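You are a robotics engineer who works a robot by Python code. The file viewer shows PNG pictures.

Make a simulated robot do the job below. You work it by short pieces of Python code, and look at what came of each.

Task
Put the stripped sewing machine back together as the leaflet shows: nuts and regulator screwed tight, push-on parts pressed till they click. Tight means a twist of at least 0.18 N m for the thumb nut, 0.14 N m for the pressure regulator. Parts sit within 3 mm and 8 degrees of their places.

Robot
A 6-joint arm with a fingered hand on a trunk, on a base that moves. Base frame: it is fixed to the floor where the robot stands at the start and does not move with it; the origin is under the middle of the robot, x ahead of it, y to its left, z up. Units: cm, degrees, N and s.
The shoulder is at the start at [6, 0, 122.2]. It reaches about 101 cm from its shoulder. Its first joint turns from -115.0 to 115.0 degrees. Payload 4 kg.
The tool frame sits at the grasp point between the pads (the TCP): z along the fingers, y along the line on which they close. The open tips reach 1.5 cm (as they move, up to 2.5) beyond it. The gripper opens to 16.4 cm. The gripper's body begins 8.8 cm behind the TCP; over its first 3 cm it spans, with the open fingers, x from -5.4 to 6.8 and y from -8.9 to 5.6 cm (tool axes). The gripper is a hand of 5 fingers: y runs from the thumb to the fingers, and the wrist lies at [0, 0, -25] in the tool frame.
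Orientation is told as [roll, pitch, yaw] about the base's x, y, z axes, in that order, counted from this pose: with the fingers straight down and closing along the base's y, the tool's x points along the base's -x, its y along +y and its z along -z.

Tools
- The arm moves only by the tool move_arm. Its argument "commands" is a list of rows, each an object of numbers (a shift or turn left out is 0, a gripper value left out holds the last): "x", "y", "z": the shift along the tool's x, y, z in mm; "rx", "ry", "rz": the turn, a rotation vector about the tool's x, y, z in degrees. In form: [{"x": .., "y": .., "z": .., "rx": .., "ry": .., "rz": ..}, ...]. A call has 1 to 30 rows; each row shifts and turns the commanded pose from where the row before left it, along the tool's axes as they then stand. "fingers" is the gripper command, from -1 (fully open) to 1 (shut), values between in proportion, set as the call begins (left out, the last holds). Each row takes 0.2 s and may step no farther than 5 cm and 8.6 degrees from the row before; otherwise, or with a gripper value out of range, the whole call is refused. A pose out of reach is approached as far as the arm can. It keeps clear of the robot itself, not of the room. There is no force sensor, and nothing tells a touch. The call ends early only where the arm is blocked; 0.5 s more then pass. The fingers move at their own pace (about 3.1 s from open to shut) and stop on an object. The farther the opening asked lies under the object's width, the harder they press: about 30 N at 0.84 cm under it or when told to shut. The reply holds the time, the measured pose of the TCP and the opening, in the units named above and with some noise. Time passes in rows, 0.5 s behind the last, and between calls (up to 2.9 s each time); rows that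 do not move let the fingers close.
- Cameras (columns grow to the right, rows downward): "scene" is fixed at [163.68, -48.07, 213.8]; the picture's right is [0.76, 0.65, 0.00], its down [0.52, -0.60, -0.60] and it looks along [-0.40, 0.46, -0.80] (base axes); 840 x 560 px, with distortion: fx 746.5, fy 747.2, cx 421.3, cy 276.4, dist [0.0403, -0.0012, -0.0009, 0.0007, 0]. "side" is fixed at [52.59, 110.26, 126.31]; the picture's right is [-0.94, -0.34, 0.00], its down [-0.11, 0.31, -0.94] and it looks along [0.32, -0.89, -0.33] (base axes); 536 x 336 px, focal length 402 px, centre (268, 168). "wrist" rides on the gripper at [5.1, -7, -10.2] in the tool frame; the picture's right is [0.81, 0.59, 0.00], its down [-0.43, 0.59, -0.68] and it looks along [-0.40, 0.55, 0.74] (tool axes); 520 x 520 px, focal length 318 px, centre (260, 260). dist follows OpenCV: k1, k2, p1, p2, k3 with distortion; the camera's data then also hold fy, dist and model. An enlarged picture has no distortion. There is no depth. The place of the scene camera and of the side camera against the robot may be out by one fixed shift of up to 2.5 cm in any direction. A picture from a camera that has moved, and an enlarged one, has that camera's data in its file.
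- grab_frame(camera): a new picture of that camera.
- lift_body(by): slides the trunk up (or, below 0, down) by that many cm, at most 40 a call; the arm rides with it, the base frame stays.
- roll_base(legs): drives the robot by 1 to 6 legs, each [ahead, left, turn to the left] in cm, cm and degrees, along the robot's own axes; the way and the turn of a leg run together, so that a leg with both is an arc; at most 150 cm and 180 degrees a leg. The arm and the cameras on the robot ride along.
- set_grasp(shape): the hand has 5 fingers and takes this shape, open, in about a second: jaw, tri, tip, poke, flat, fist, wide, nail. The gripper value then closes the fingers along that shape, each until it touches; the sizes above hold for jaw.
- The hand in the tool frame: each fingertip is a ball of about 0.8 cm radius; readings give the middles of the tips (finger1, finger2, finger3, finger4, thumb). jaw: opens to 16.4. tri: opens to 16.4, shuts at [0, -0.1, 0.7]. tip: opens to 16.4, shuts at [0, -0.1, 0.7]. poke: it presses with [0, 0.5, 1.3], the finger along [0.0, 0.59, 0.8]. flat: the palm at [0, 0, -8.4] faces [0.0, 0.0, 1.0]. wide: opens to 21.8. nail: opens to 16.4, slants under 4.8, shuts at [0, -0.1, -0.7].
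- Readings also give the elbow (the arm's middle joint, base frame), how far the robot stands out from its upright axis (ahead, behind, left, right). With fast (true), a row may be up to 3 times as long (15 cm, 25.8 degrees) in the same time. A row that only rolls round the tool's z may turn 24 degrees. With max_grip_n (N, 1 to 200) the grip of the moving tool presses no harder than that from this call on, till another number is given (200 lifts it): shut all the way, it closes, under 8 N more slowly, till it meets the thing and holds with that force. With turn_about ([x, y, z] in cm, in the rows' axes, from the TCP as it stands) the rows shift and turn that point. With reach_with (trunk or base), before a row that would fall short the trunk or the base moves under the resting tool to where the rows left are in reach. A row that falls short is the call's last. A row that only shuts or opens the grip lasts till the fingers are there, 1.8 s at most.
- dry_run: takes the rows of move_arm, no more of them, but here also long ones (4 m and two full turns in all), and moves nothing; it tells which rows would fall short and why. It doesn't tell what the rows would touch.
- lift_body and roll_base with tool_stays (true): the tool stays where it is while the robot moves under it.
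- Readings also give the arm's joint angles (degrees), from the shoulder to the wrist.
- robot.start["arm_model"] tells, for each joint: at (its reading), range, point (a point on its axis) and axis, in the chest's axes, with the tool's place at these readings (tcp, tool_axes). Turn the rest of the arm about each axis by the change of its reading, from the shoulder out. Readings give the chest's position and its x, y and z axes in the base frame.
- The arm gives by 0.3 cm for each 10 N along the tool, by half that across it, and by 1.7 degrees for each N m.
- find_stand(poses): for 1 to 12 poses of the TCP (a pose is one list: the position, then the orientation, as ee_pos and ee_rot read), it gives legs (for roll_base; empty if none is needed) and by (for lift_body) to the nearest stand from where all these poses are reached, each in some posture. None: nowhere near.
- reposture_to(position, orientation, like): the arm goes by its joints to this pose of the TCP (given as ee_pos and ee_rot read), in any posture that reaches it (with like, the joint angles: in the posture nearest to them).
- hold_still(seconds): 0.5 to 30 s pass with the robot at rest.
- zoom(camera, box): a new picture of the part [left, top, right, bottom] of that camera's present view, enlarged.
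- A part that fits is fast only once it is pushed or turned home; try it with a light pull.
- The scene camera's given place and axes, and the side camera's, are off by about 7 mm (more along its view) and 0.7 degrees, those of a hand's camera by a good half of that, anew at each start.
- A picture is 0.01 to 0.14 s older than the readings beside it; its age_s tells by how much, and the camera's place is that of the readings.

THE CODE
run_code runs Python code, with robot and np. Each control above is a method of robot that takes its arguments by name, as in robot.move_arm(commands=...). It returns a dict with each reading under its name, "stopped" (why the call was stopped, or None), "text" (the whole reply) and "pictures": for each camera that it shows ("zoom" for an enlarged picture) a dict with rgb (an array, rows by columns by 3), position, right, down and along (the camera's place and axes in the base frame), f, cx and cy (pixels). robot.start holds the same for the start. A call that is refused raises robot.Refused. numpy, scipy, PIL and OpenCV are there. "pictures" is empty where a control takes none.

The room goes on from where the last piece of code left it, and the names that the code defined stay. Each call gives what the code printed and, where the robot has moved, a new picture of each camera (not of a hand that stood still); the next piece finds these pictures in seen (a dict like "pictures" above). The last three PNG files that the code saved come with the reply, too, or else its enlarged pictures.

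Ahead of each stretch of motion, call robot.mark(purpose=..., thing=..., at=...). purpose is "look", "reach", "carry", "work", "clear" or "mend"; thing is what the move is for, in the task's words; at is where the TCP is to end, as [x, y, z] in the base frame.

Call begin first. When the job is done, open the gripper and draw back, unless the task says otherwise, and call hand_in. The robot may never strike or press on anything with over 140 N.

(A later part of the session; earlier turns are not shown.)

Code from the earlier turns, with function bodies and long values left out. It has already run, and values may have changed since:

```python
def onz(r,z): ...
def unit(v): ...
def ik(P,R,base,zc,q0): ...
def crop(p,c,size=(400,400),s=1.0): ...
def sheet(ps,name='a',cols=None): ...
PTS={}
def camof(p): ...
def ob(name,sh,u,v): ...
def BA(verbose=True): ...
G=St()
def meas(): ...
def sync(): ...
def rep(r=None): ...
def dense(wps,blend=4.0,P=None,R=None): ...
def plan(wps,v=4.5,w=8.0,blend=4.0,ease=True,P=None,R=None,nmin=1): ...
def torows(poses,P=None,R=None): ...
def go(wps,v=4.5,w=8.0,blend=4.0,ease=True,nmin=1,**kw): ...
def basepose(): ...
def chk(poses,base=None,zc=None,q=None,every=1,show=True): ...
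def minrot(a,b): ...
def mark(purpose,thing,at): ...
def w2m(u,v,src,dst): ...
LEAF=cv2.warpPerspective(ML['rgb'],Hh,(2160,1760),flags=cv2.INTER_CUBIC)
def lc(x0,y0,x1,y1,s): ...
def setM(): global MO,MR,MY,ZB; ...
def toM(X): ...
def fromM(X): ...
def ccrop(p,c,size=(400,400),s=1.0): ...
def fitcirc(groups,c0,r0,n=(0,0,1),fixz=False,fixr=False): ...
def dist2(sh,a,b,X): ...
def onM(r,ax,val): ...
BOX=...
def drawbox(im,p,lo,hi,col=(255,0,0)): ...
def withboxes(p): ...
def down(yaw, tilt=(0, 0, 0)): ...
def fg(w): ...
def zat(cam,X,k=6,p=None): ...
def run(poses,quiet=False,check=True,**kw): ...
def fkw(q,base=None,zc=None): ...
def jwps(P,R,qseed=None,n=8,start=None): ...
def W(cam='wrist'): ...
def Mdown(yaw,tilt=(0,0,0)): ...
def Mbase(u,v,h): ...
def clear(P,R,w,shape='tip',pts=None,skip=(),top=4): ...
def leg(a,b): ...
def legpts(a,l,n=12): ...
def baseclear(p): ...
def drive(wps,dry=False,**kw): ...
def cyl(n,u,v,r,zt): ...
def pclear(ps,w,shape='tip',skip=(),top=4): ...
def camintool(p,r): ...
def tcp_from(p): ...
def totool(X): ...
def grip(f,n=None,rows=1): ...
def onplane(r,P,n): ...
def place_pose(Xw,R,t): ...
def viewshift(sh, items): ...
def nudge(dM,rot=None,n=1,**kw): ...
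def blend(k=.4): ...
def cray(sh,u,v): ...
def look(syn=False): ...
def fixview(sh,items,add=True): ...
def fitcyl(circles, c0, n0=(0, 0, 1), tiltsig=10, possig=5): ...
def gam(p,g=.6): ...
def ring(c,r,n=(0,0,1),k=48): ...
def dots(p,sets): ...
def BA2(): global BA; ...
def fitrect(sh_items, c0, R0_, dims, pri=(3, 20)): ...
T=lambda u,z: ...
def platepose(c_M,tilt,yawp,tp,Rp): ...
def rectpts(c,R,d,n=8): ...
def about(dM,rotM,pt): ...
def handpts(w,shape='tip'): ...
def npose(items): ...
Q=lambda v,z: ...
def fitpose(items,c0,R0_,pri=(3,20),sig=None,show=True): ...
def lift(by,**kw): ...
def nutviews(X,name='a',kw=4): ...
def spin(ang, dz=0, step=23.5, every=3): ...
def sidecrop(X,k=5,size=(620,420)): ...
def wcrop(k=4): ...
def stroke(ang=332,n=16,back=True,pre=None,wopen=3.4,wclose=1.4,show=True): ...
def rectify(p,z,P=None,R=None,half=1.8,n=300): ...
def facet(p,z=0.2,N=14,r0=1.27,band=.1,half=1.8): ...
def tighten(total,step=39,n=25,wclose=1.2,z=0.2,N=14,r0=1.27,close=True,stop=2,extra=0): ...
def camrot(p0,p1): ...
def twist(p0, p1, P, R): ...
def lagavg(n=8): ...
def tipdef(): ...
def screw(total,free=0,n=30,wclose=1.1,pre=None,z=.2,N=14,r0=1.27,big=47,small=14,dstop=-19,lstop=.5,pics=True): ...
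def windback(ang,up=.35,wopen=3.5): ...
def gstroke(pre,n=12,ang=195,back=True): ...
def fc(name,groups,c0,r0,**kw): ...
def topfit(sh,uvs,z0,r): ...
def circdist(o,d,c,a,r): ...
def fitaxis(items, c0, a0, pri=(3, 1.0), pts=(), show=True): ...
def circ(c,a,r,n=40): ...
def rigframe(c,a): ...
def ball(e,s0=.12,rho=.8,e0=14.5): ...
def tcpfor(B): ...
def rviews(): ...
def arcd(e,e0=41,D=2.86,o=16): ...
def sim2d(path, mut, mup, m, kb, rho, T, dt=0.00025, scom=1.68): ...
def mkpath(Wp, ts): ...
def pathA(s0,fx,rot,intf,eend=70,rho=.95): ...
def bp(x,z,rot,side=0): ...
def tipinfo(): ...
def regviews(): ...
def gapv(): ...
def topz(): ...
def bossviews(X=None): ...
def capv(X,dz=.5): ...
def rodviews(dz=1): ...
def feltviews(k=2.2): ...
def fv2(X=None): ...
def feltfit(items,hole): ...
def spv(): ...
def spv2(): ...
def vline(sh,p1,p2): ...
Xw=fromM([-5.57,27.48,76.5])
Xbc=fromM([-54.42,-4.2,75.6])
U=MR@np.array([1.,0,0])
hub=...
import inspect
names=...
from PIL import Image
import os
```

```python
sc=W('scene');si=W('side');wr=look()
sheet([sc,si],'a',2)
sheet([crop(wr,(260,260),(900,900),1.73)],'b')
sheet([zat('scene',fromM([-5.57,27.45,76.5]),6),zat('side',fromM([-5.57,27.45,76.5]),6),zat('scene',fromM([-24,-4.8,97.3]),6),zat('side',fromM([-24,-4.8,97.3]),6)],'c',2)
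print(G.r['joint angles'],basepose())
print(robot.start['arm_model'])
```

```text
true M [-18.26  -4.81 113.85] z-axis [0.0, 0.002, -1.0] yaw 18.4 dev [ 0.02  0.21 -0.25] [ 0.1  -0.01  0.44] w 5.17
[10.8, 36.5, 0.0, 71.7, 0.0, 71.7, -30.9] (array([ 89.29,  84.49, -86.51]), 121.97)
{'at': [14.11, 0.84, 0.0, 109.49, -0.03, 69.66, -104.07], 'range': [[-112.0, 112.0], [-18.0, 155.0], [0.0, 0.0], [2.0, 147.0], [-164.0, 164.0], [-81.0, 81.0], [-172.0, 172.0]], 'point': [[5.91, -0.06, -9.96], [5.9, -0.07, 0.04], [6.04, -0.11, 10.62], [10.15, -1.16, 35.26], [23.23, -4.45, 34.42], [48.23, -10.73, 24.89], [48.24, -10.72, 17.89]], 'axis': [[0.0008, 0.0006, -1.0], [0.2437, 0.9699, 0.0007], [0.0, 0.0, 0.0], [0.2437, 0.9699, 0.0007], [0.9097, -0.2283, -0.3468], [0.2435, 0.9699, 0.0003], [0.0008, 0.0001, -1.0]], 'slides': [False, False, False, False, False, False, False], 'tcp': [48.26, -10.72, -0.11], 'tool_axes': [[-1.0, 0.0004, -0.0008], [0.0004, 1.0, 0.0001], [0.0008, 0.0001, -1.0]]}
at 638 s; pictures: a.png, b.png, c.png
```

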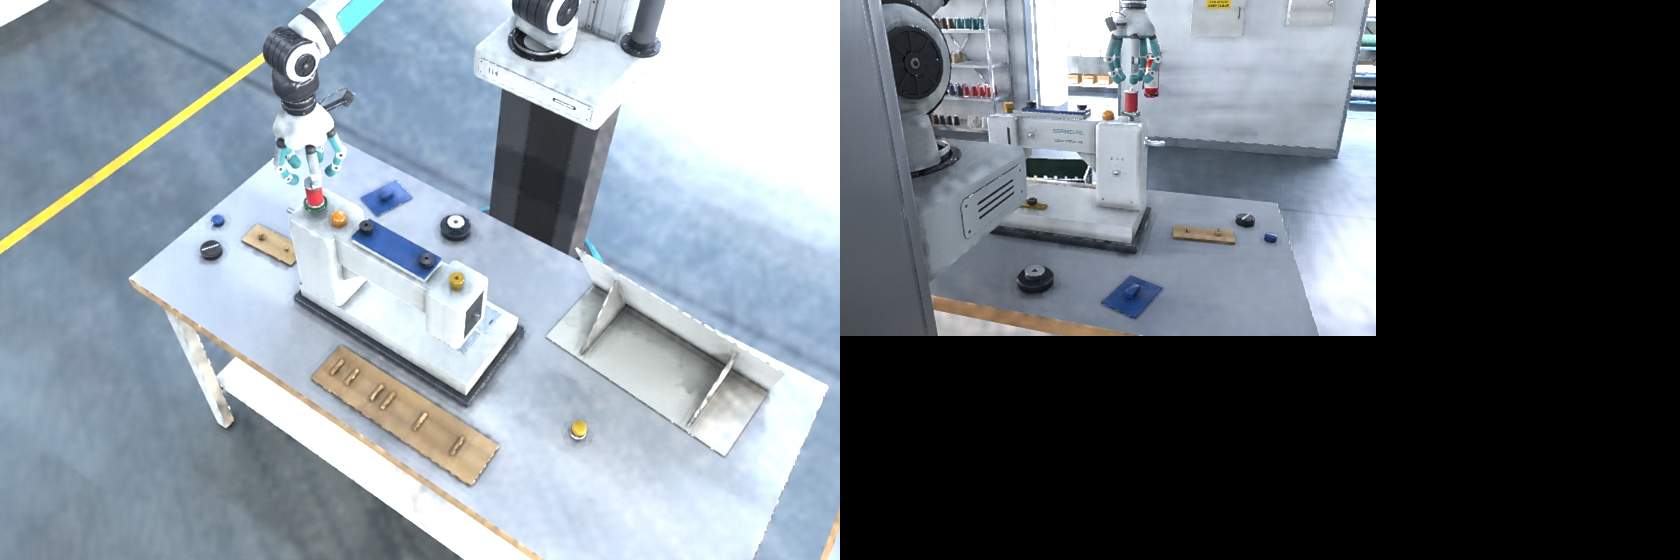

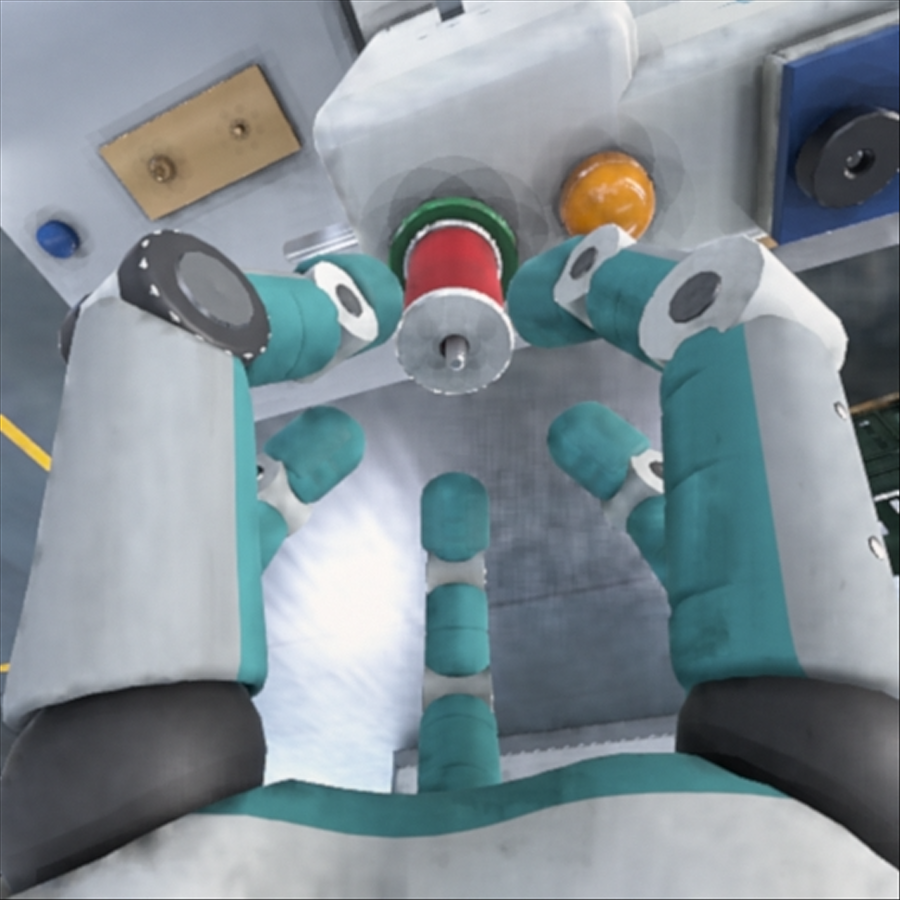

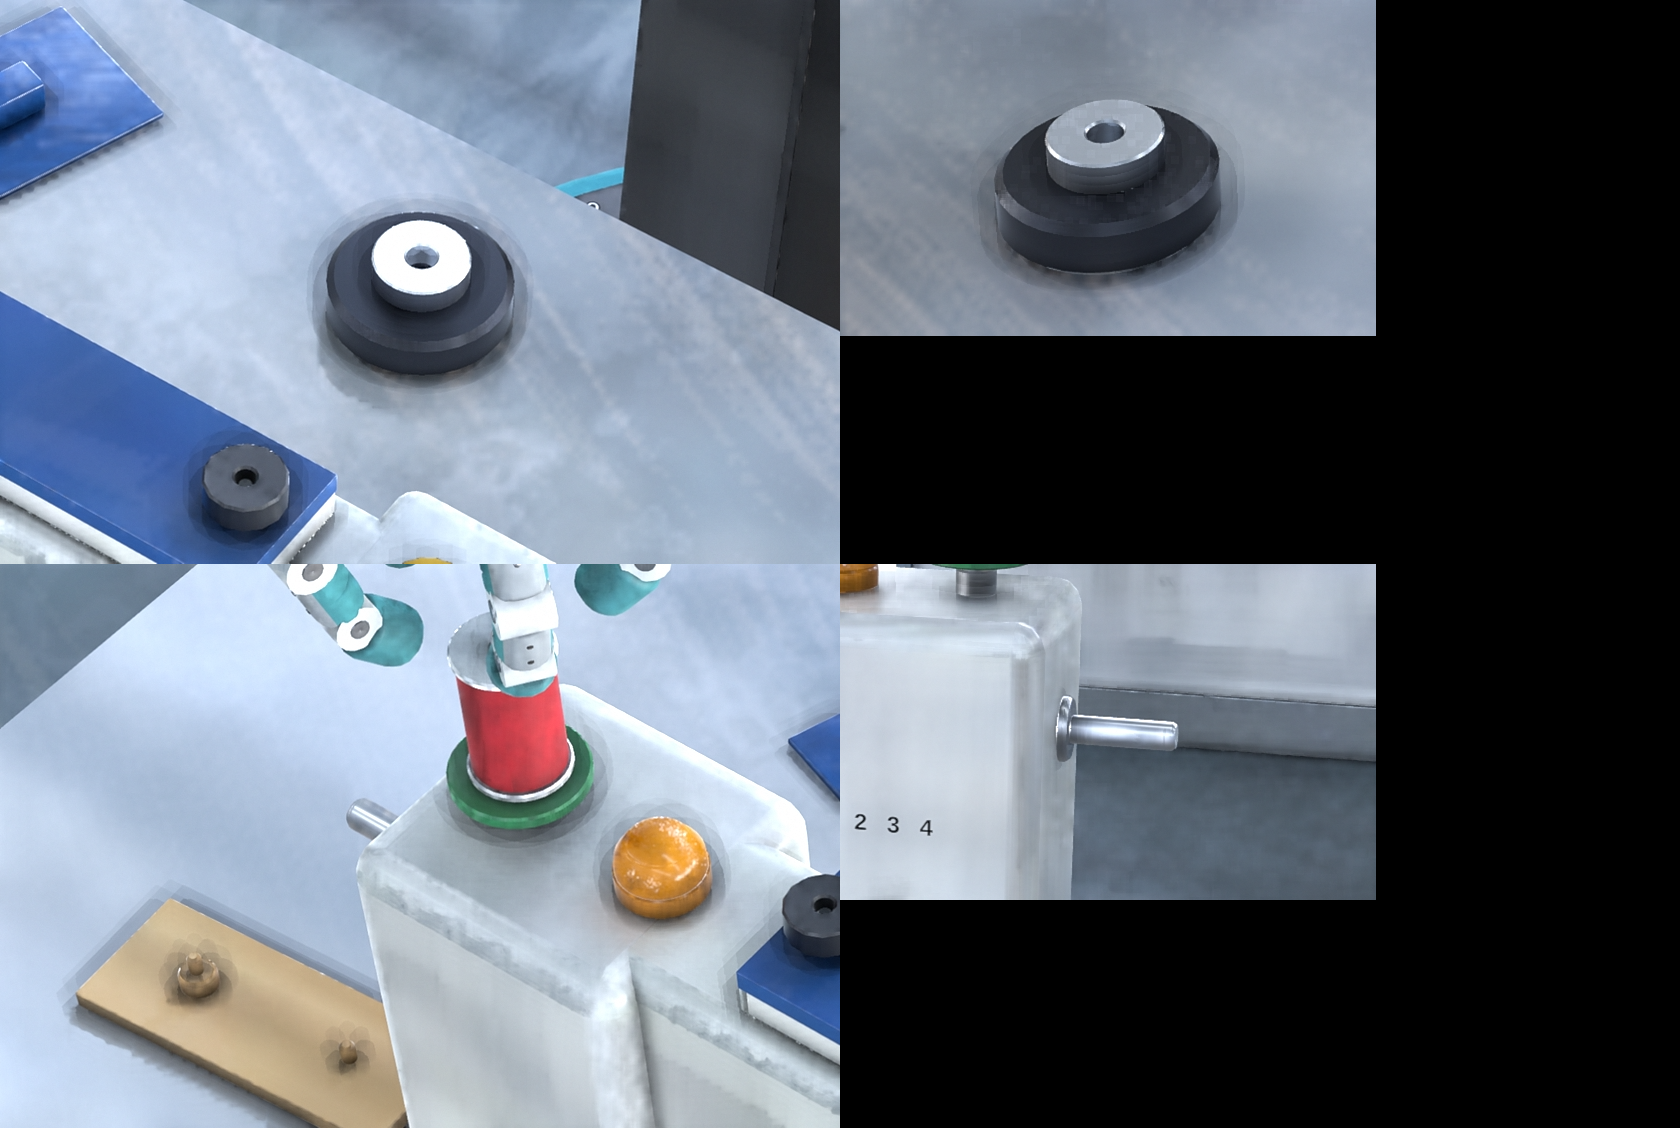

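```python
print({k:v for k,v in G.r.items() if k not in('pictures','text')})
CAMD=unit(np.array([5.1,-7,0.]))
def Rh(zM,camM):
    # tool z along zM (M frame), camera towards camM
    z=unit(MR@np.array(zM,float));c=MR@np.array(camM,float);c=unit(c-z*(c@z))
    A=np.c_[CAMD,np.cross([0,0,1.],CAMD),[0,0,1.]];B=np.c_[c,np.cross(z,c),z]
    return B@A.T
def best(P,R,b,zc,seeds=None):
    out=[]
    for q5 in(-100,-40,0,40,100):
        for q6 in(-60,60):
            for q7 in(-120,0,120):
                q,e,_=ik(P,R,b,zc,[0,40,0,70,q5,q6,q7])
                if e<.02 and not any(np.abs(q-o).max()<2 for o in out): out.append(q)
    return [q.round(0).tolist() for q in out]
for (u,v,h,zc) in [(-83.3,56.5,-45,122),(-83.3,56.5,-45,115),(-87,51,-40,118)]:
    b=Mbase(u,v,h);print(u,v,h,zc,'clear',baseclear(b))
    print(' shaft',best(fromM([-23.2,-4.9,97.3]),Rh([1,0,0],[0,0,1]),b,zc))
    print(' preshaft',best(fromM([-38,-4.9,97.3]),Rh([1,0,0],[0,0,1]),b,zc))
    print(' cap',best(fromM([-54.42,-4.18,76.5]),Mdown(-54),b,zc))
    print(' dial',best(fromM([-48.8,-11.97,76.5]),Mdown(-54),b,zc))
    print(' dpeg',best(fromM([-16.16,1.5,90.75]),Rh([0,-1,0],[0,0,1]),b,zc))
    print(' dpegpre',best(fromM([-16.16,10,90.75]),Rh([0,-1,0],[0,0,1]),b,zc))
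print(PTS['dialA'],PTS['dialB'],toM(PTS['dialA']),toM(PTS['dialB']))
```

```text
{'stopped': None, 'time': 638.3, 'ee_pos': [81.55, 15.41, 114.05], 'ee_rot': [0.0, 0.0, -156.4], 'width': 5.17, 'shape': 'jaw', 'fingertips': [[3.18, -1.03, 0.73], [1.98, 2.8, 0.7], [-2.1, 2.67, 0.73], [-3.19, -1.02, 0.61], [0.0, -3.34, 0.66]], 'joint angles': [10.8, 36.5, 0.0, 71.7, 0.0, 71.7, -30.9], 'elbow': [86.34, 54.87, 147.94], "joints allow a turn about the tool's z of": [200.0, -140.0], 'trunk travel left (down, up)': [-74.8, 24.2], 'robot x, y, heading': [88.99, 84.6, -86.4], 'stands out': [76.2, 32.7, 30.8, 31.5], 'chest position': [89.29, 84.49, 121.97], 'chest axes': [[0.0609, -0.9981, -0.0019], [0.9981, 0.0609, -0.0004], [0.0005, -0.0019, 1.0]]}
-83.3 56.5 -45 122 clear 6.1774255458651375
 shaft [[17.0, 79.0, 0.0, 60.0, 112.0, 72.0, 2.0]]
 preshaft []
 cap [[21.0, 68.0, 0.0, 75.0, -0.0, 37.0, 78.0]]
 dial [[20.0, 85.0, 0.0, 39.0, -0.0, 56.0, 79.0]]
 dpeg [[-23.0, 98.0, 0.0, 32.0, -105.0, 73.0, -84.0], [-23.0, 98.0, 0.0, 32.0, 75.0, -73.0, 96.0]]
 dpegpre [[-30.0, 90.0, 0.0, 48.0, -101.0, 80.0, -77.0], [-30.0, 90.0, 0.0, 48.0, 79.0, -80.0, 103.0]]
-83.3 56.5 -45 115 clear 6.1774255458651375
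 shaft [[17.0, 69.0, 0.0, 67.0, 111.0, 71.0, 4.0]]
 preshaft [[29.0, 62.0, 0.0, 83.0, 103.0, 81.0, -2.0]]
 cap [[21.0, 59.0, 0.0, 80.0, -0.0, 41.0, 78.0]]
 dial [[20.0, 75.0, 0.0, 48.0, -0.0, 57.0, 79.0]]
 dpeg [[-23.0, 84.0, 0.0, 48.0, -105.0, 74.0, -82.0], [-23.0, 84.0, 0.0, 48.0, 75.0, -74.0, 98.0]]
 dpegpre [[-30.0, 79.0, 0.0, 59.0, -102.0, 80.0, -77.0], [-30.0, 79.0, 0.0, 59.0, 78.0, -80.0, 103.0]]
-87 51 -40 118 clear 6.063125206634336
 shaft [[17.0, 70.0, 0.0, 73.0, 117.0, 70.0, -3.0]]
 preshaft [[29.0, 62.0, 0.0, 90.0, -72.0, -80.0, 171.0], [29.0, 62.0, 0.0, 90.0, 108.0, 80.0, -9.0]]
 cap [[21.0, 60.0, 0.0, 86.0, -0.0, 35.0, 83.0]]
 dial [[20.0, 73.0, 0.0, 58.0, -0.0, 49.0, 84.0]]
 dpeg [[-23.0, 93.0, 0.0, 34.0, -101.0, 76.0, -87.0], [-23.0, 93.0, 0.0, 34.0, 79.0, -76.0, 93.0]]
 dpegpre []
[50.92  3.66 76.82] [52.54  7.29 76.82] [-49.78 -13.7   76.82] [-47.83 -10.23  76.82]
at 638 s; pictures: none, as the robot has not moved
```

```python
Xw=np.array([-5.57,27.45,76.6])
wps=[(fromM([-15.5,4,114]),Mdown(14)),(fromM([-6.5,24,97]),Mdown(2)),(fromM(Xw+[0,0,11]),Mdown(0)),(fromM(Xw+[0,0,2.6]),Mdown(0))]
ps=plan(wps,v=4.5,blend=6)
pclear(ps,10.4,'jaw',top=8)
o=chk(ps,every=3)
```

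```text
14 rows, ikerr 0.00 q end [  0.  44.   0. 138.   1.  -2.  -3.] min [  0.  11.   0.  78.  -0.  -2. -29.] max [ 11.  44.   0. 143.  12.  69.  -2.] [(0.28, 'wheel', 'f2', 13), (0.28, 'wheel', 'f3', 13), (0.95, 'wheel', 'f1', 13), (1.04, 'spstud', 'f3', 1), (1.09, 'wheel', 'f4', 13), (1.25, 'wheel', 'thumb', 13), (2.82, 'table', 'f1', 13), (2.82, 'table', 'f2', 13)]
0 [ 82.   17.7 114.1] [ 11.  32.   0.  78.  -0.  69. -29.] e0.00
3 [ 85.1  29.3 110. ] [  9.  17.   0. 108.  -0.  56. -21.] e0.00
6 [ 88.5  39.  102. ] [  5.  12.   0. 129.  -0.  39. -12.] e0.00
9 [90.9 46.9 92.2] [  1.  19.   0. 143.  -0.  19.  -4.] e0.00
12 [91.2 48.6 80.5] [  0.  41.   0. 139.  12.  -0. -14.] e0.00
13 [91.2 48.6 79.2] [  0.  44.   0. 138.   1.  -2.  -3.] e0.00
at 638 s; pictures: none, as the robot has not moved
```

```python
b,z=basepose()
for zc in(122,118,116,114,112):
    print(zc,[best(fromM(Xw+[0,0,dz]),Mdown(0),b,zc)[:1] for dz in(0,3,6,10,14,20)])
```

```text
122 [[[0.0, 49.0, 0.0, 135.0, 0.0, -4.0, -3.0]], [[0.0, 43.0, 0.0, 138.0, 1.0, -1.0, -4.0]], [[0.0, 37.0, 0.0, 140.0, -1.0, 2.0, -1.0]], [[0.0, 29.0, 0.0, 143.0, -0.0, 8.0, -2.0]], [[0.0, 21.0, 0.0, 145.0, -0.0, 15.0, -2.0]], [[0.0, 8.0, 0.0, 146.0, -0.0, 26.0, -2.0]]]
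118 [[[0.0, 41.0, 0.0, 139.0, -155.0, 0.0, 153.0]], [[0.0, 35.0, 0.0, 141.0, -0.0, 4.0, -2.0]], [[0.0, 29.0, 0.0, 143.0, -0.0, 8.0, -2.0]], [[0.0, 21.0, 0.0, 145.0, -0.0, 15.0, -2.0]], [[0.0, 12.0, 0.0, 146.0, -0.0, 22.0, -2.0]], [[0.0, 1.0, 0.0, 146.0, -0.0, 33.0, -2.0]]]
116 [[[0.0, 37.0, 0.0, 140.0, -1.0, 2.0, -1.0]], [[0.0, 31.0, 0.0, 142.0, -0.0, 7.0, -2.0]], [[0.0, 25.0, 0.0, 144.0, -0.0, 11.0, -2.0]], [[0.0, 16.0, 0.0, 145.0, -0.0, 18.0, -2.0]], [[0.0, 8.0, 0.0, 146.0, -0.0, 26.0, -2.0]], [[0.0, -2.0, 0.0, 145.0, -0.0, 37.0, -2.0]]]
114 [[[0.0, 33.0, 0.0, 142.0, -0.0, 5.0, -2.0]], [[0.0, 27.0, 0.0, 144.0, -0.0, 10.0, -2.0]], [[0.0, 21.0, 0.0, 145.0, -0.0, 15.0, -2.0]], [[0.0, 12.0, 0.0, 146.0, -0.0, 22.0, -2.0]], [[0.0, 5.0, 0.0, 146.0, -0.0, 29.0, -2.0]], [[0.0, -5.0, 0.0, 144.0, -0.0, 41.0, -2.0]]]
112 [[[0.0, 29.0, 0.0, 143.0, -0.0, 8.0, -2.0]], [[0.0, 23.0, 0.0, 144.0, -0.0, 13.0, -2.0]], [[0.0, 16.0, 0.0, 145.0, -0.0, 18.0, -2.0]], [[0.0, 8.0, 0.0, 146.0, -0.0, 26.0, -2.0]], [[0.0, 1.0, 0.0, 146.0, -0.0, 33.0, -2.0]], [[0.0, -8.0, 0.0, 143.0, -0.0, 45.0, -2.0]]]
at 638 s; pictures: none, as the robot has not moved
```

```python
wps=[(fromM([-15.5,4,114.6]),Mdown(14)),(fromM([-7,23,99]),Mdown(2)),(fromM(Xw+[0,0,11]),Mdown(0))]
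ps=plan(wps,v=4.5,blend=7)
pclear(ps,10.4,'jaw',top=4)
mark('reach','handwheel',fromM(Xw))
run(ps,fingers=fg(10.4),max_grip_n=16)
look()
G.wA=G.w
G.shv=[zat('scene',fromM([-25,-4.8,97.3]),6),zat('side',fromM([-25,-4.8,97.3]),6)]
lift(-8)
look()
sheet([crop(G.wA,(260,260),(900,900),1.73),crop(G.w,(260,260),(900,900),1.73)],'a',2)
sheet([zat('scene',fromM([-5.57,27.45,77.5]),6),zat('side',fromM([-5.57,27.45,77.5]),5)],'b',2)
print(G.r['joint angles'],G.r['fingertips'])
```

```text
12 rows, ikerr 0.00 q end [  0.  27.   0. 144.  -0.  10.  -2.] min [  0.  10.   0.  78.  -0.  10. -29.] max [ 11.  32.   0. 144.  -0.  69.  -2.] [(1.43, 'spstud', 'f3', 1), (3.25, 'spstud', 'f4', 0), (3.44, 'spstud', 'f2', 0), (5.03, 'spstud', 'f1', 0)]
t 641.0 pos [91.22 48.83 87.46] rot [0.3, -0.3, -174.7] w 10.38 err [ 0.01  0.19 -0.14] [-0.33  0.27  0.1 ] q [0.2, 26.7, 0.0, 143.9, -0.4, 9.0, -1.6] stop None
  true M [-5.64 27.86 87.34] z-axis [-0.002, -0.003, -1.0] yaw 0.1 dev [-0.07  0.41 -0.26] [-0.17  0.14  0.15] w 10.38
  chest 121.89 114.04 None meas-track [ 0.14  0.19 -0.02]
  true M [-5.41 27.68 79.48] z-axis [-0.002, -0.004, -1.0] yaw 0.2 dev [ 0.16  0.23 -0.12] [-0.25  0.11  0.22] w 10.38
[0.1, 26.7, 0.0, 143.9, -0.1, 9.1, -1.8] [[5.68, -1.88, 0.71], [3.56, 4.79, 0.67], [-3.51, 4.91, 0.67], [-5.66, -1.93, 0.53], [-0.01, -6.01, 0.72]]
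at 643 s; pictures: scene, wrist, side, a.png, b.png
```

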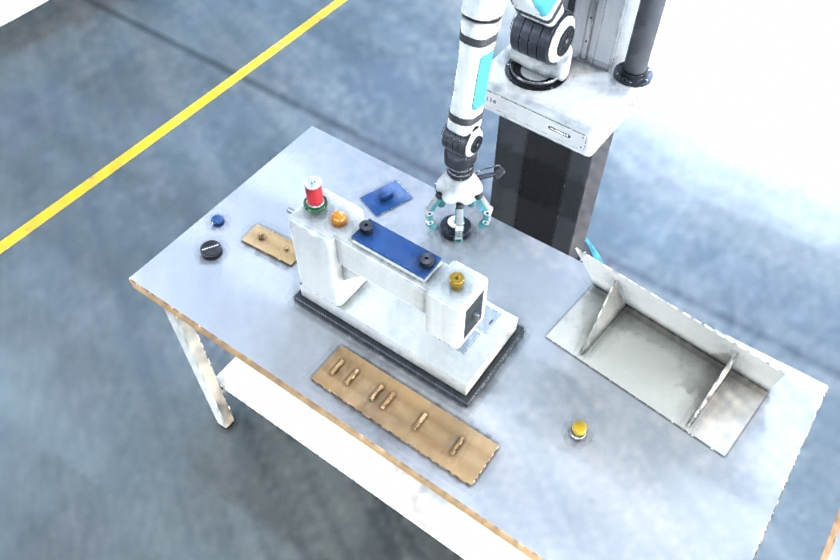

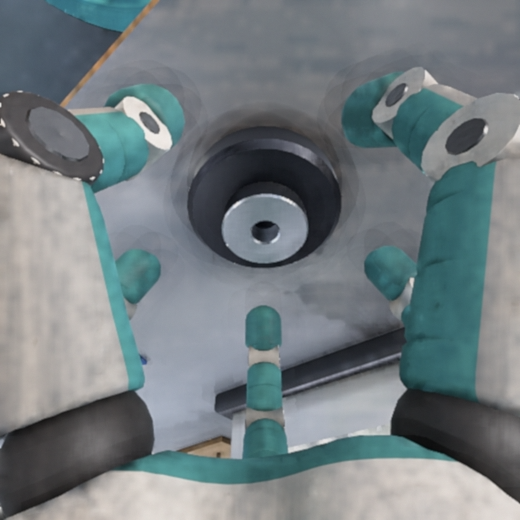

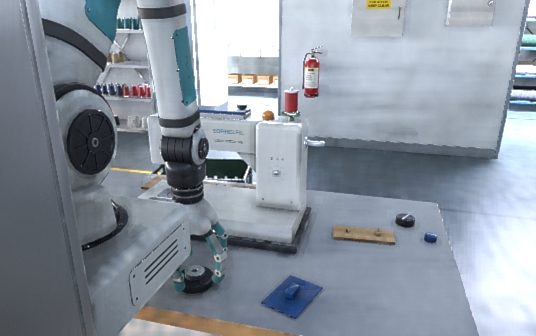

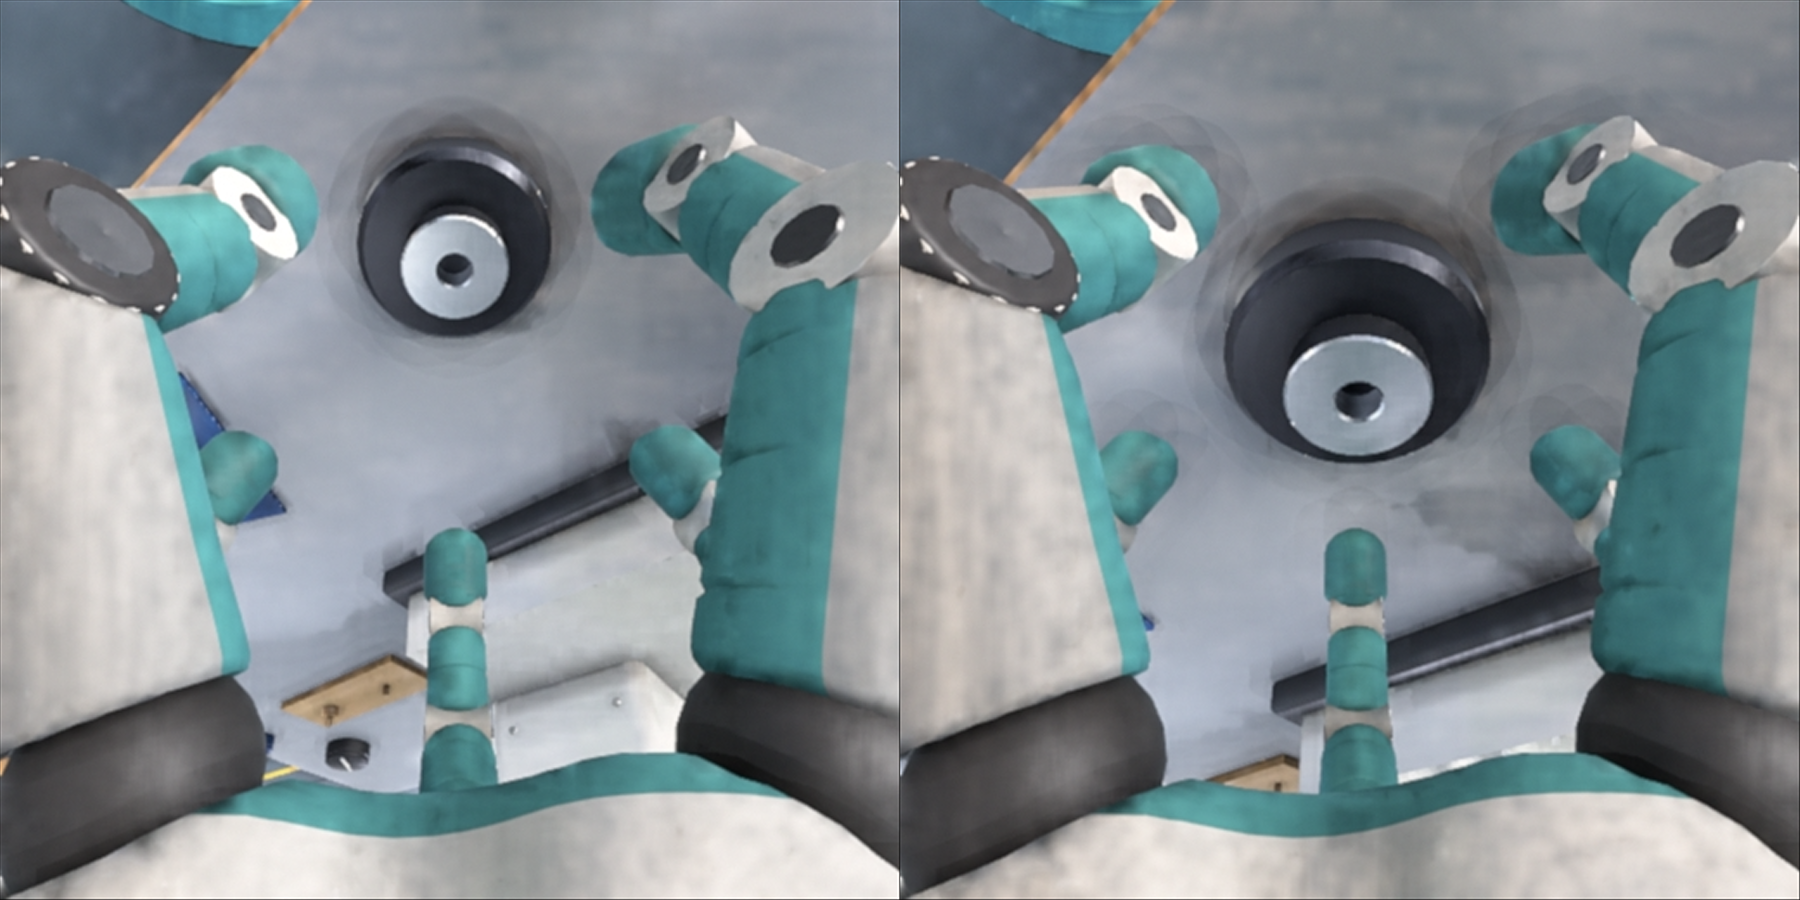

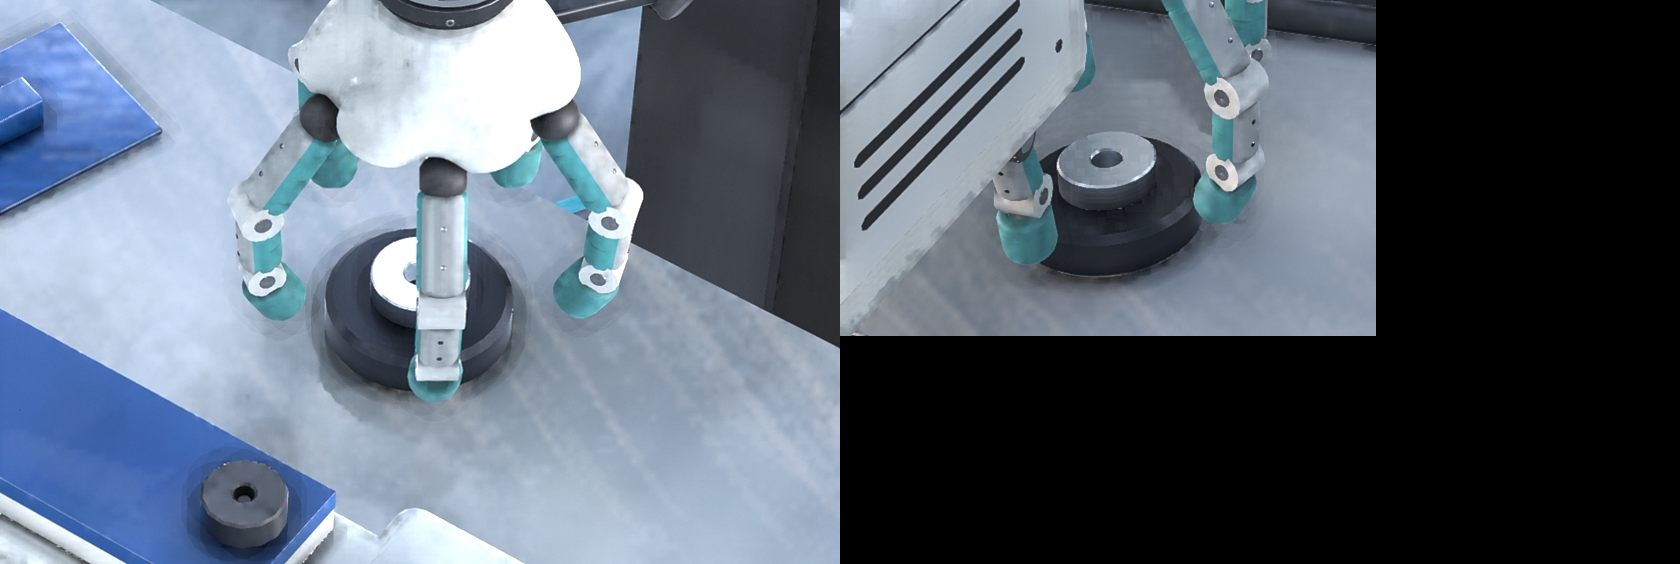

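```python
for uv in[(1360,402),(455,269)]:
    print(toM(onz(cray('a',*uv),77.96)))
print(toM(onz(cray('b',840+266,158),77.96)))
c,r=fc('hub',[('a',[(1283,395),(1433,395),(1358,335),(1358,455),(1305,437),(1411,437)])],fromM([-5.57,27.45,77.9]),2.0,fixz=77.92)
print('tool',G.aR.T@(c-G.aP))
c,r=fc('hub',[('a',[(401,267),(509,267),(455,214),(455,320)])],fromM([-5.57,27.45,77.9]),2.0,fixz=77.92)
```

```text
[-5.54 27.26 77.96]
[-5.73 27.56 77.96]
[-5.52 27.44 77.96]
hub [-5.57 27.29 77.9 ] 2.026 0.015
tool [-0.16  0.38  1.58]
hub [-5.78 27.48 77.9 ] 2.046 0.028
at 643 s; pictures: none, as the robot has not moved
```

```python
nudge([-0.10,-0.24,-2.9],n=3,fingers=fg(9.2))
look()
sheet([crop(G.w,(260,240),(700,700),2.0)],'a')
sheet([zat('scene',fromM([-5.57,27.45,76.5]),6),zat('side',fromM([-5.57,27.45,76.5]),6)],'b',2)
print(G.r['joint angles'],G.r['fingertips'])
```

```text
true M [-5.57 27.53 76.56] z-axis [-0.002, -0.004, -1.0] yaw 0.2 dev [ 0.1   0.32 -0.14] [-0.23  0.13  0.17] w 9.15
[0.4, 32.8, 0.0, 141.9, -0.3, 4.9, -2.0] [[5.2, -1.72, 0.76], [3.13, 4.29, 0.69], [-3.05, 4.4, 0.78], [-5.13, -1.66, 0.68], [-0.06, -5.43, 0.67]]
at 644 s; pictures: scene, wrist, side, a.png, b.png
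```

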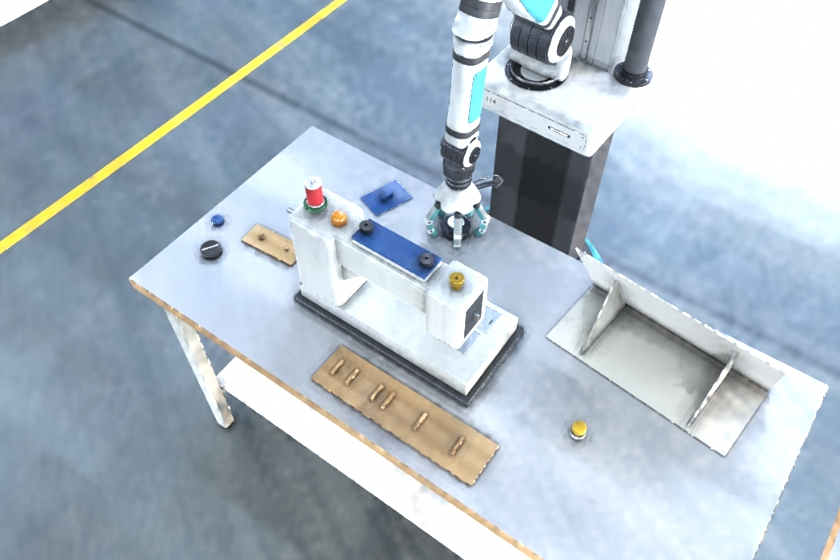

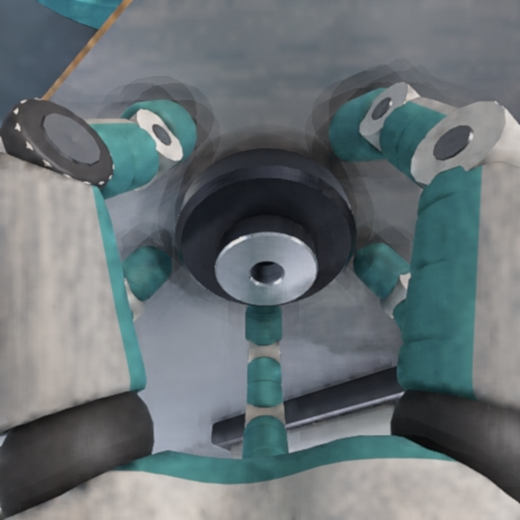

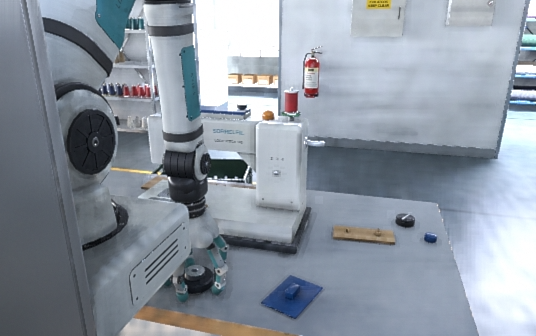

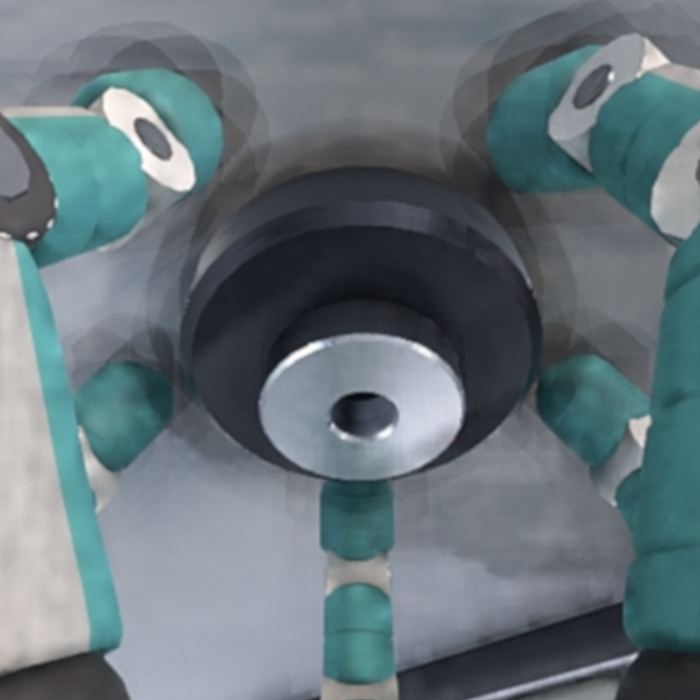

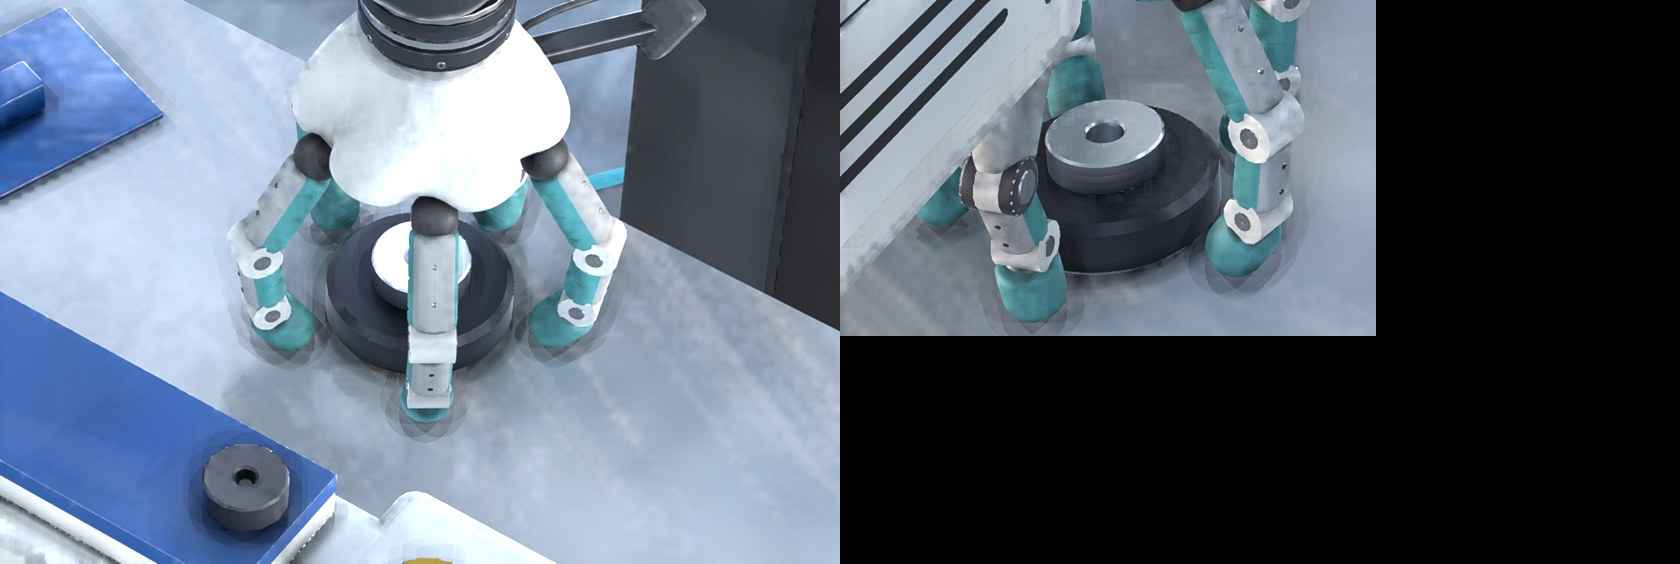

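```python
G.w0=G.w
grip(1,16,rows=1)
look()
sheet([crop(G.w,(260,240),(700,700),2.0)],'a')
sheet([zat('scene',fromM([-5.57,27.45,76.5]),6),zat('side',fromM([-5.57,27.45,76.5]),6)],'b',2)
```

```text
w 6.91 [[4.03, -1.25, 0.6], [2.61, 3.44, 0.62], [-2.61, 3.5, 0.61], [-4.0, -1.22, 0.65], [0.02, -4.06, 0.6]] None 645.2
  true M [-5.53 27.56 76.37] z-axis [-0.0, -0.005, -1.0] yaw 0.1 dev [ 0.14  0.35 -0.33] [-0.27  0.02  0.09] w 6.91
at 645 s; pictures: scene, wrist, side, a.png, b.png
```

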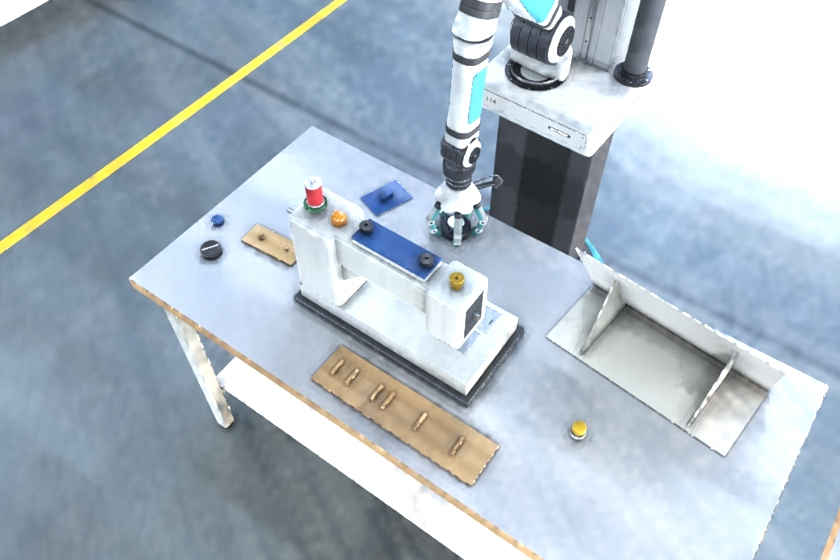

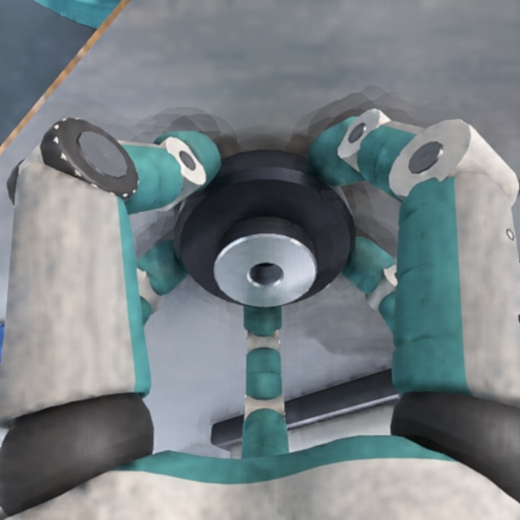

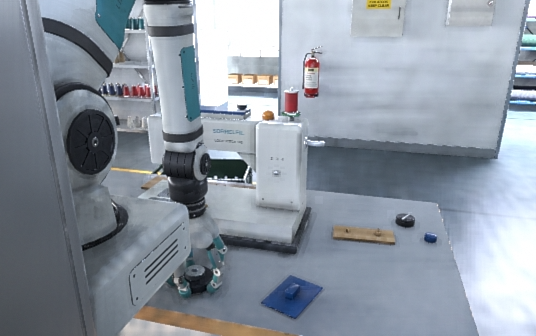

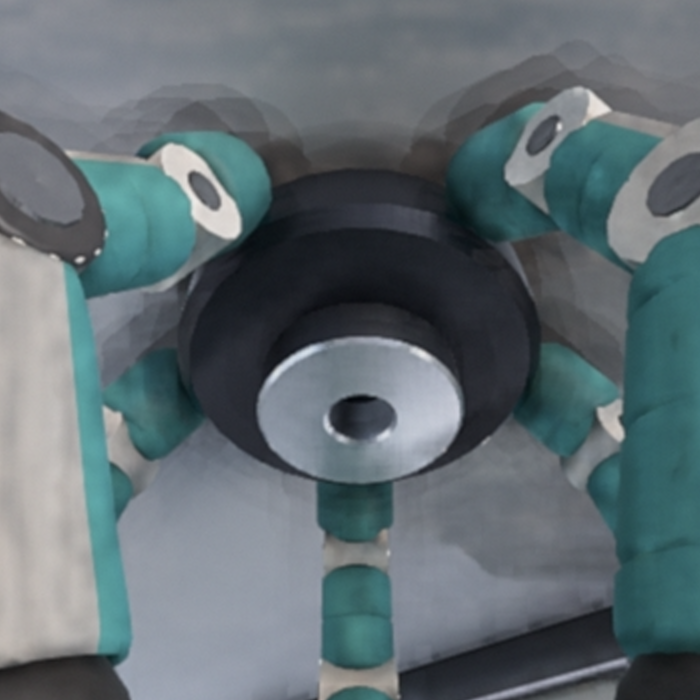

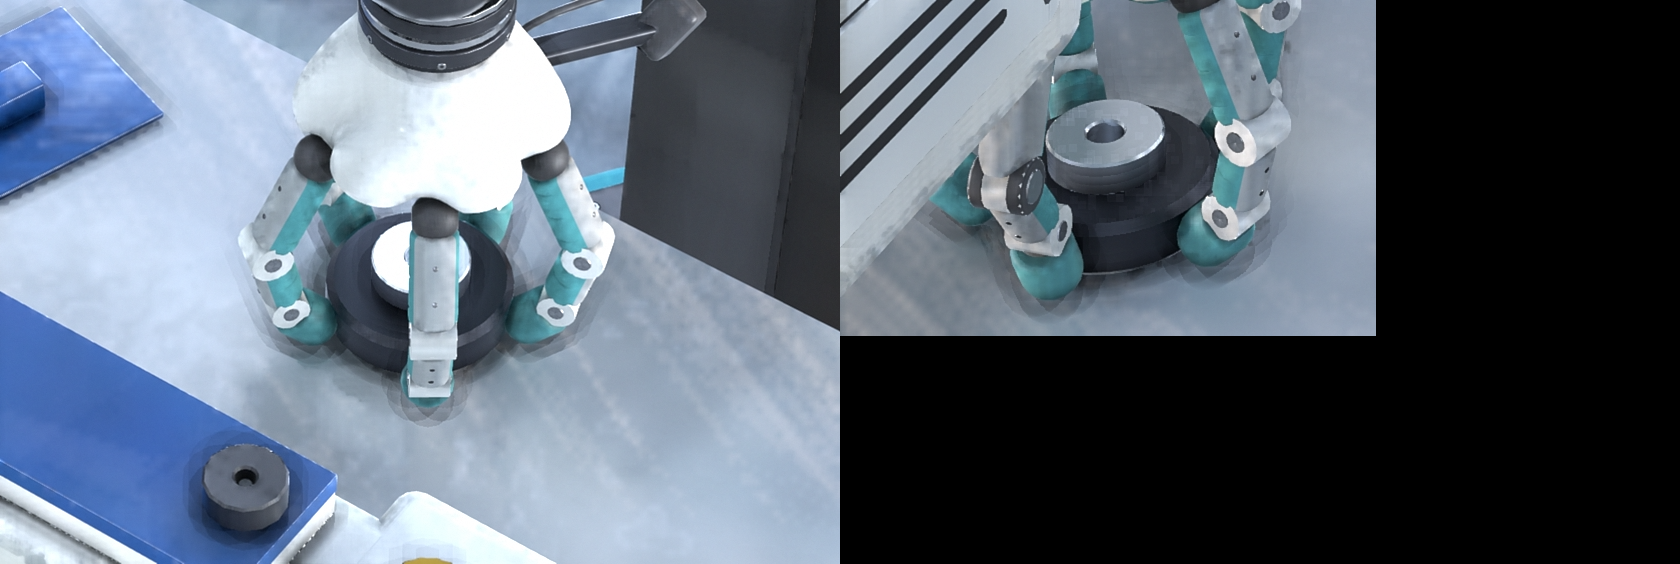

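```python
G.wref=G.w
mark('carry','handwheel',fromM([-24.1,-4.9,97.3]))
nudge([0,-0.3,4.0],n=3)
look()
def cmpw(a,b,c=(260,240),sz=(700,700),s=2.0,name='a'):
    A=crop(a,c,sz,s);B=crop(b,c,sz,s);D=dict(B);ga=A['rgb'].mean(2);gb=B['rgb'].mean(2)
    D['rgb']=np.clip(np.dstack([ga,gb,gb])*1.3,0,255).astype(np.uint8);sheet([B,D],name,2)
cmpw(G.wref,G.w)
print(G.r['fingertips'])
```

```text
true M [-5.51 27.26 80.5 ] z-axis [-0.001, -0.003, -1.0] yaw 0.2 dev [ 0.16  0.35 -0.2 ] [-0.16  0.04  0.17] w 6.91
[[4.03, -1.25, 0.6], [2.56, 3.49, 0.68], [-2.61, 3.5, 0.61], [-4.0, -1.22, 0.65], [0.02, -4.06, 0.6]]
at 646 s; pictures: scene, wrist, side, a.png
```

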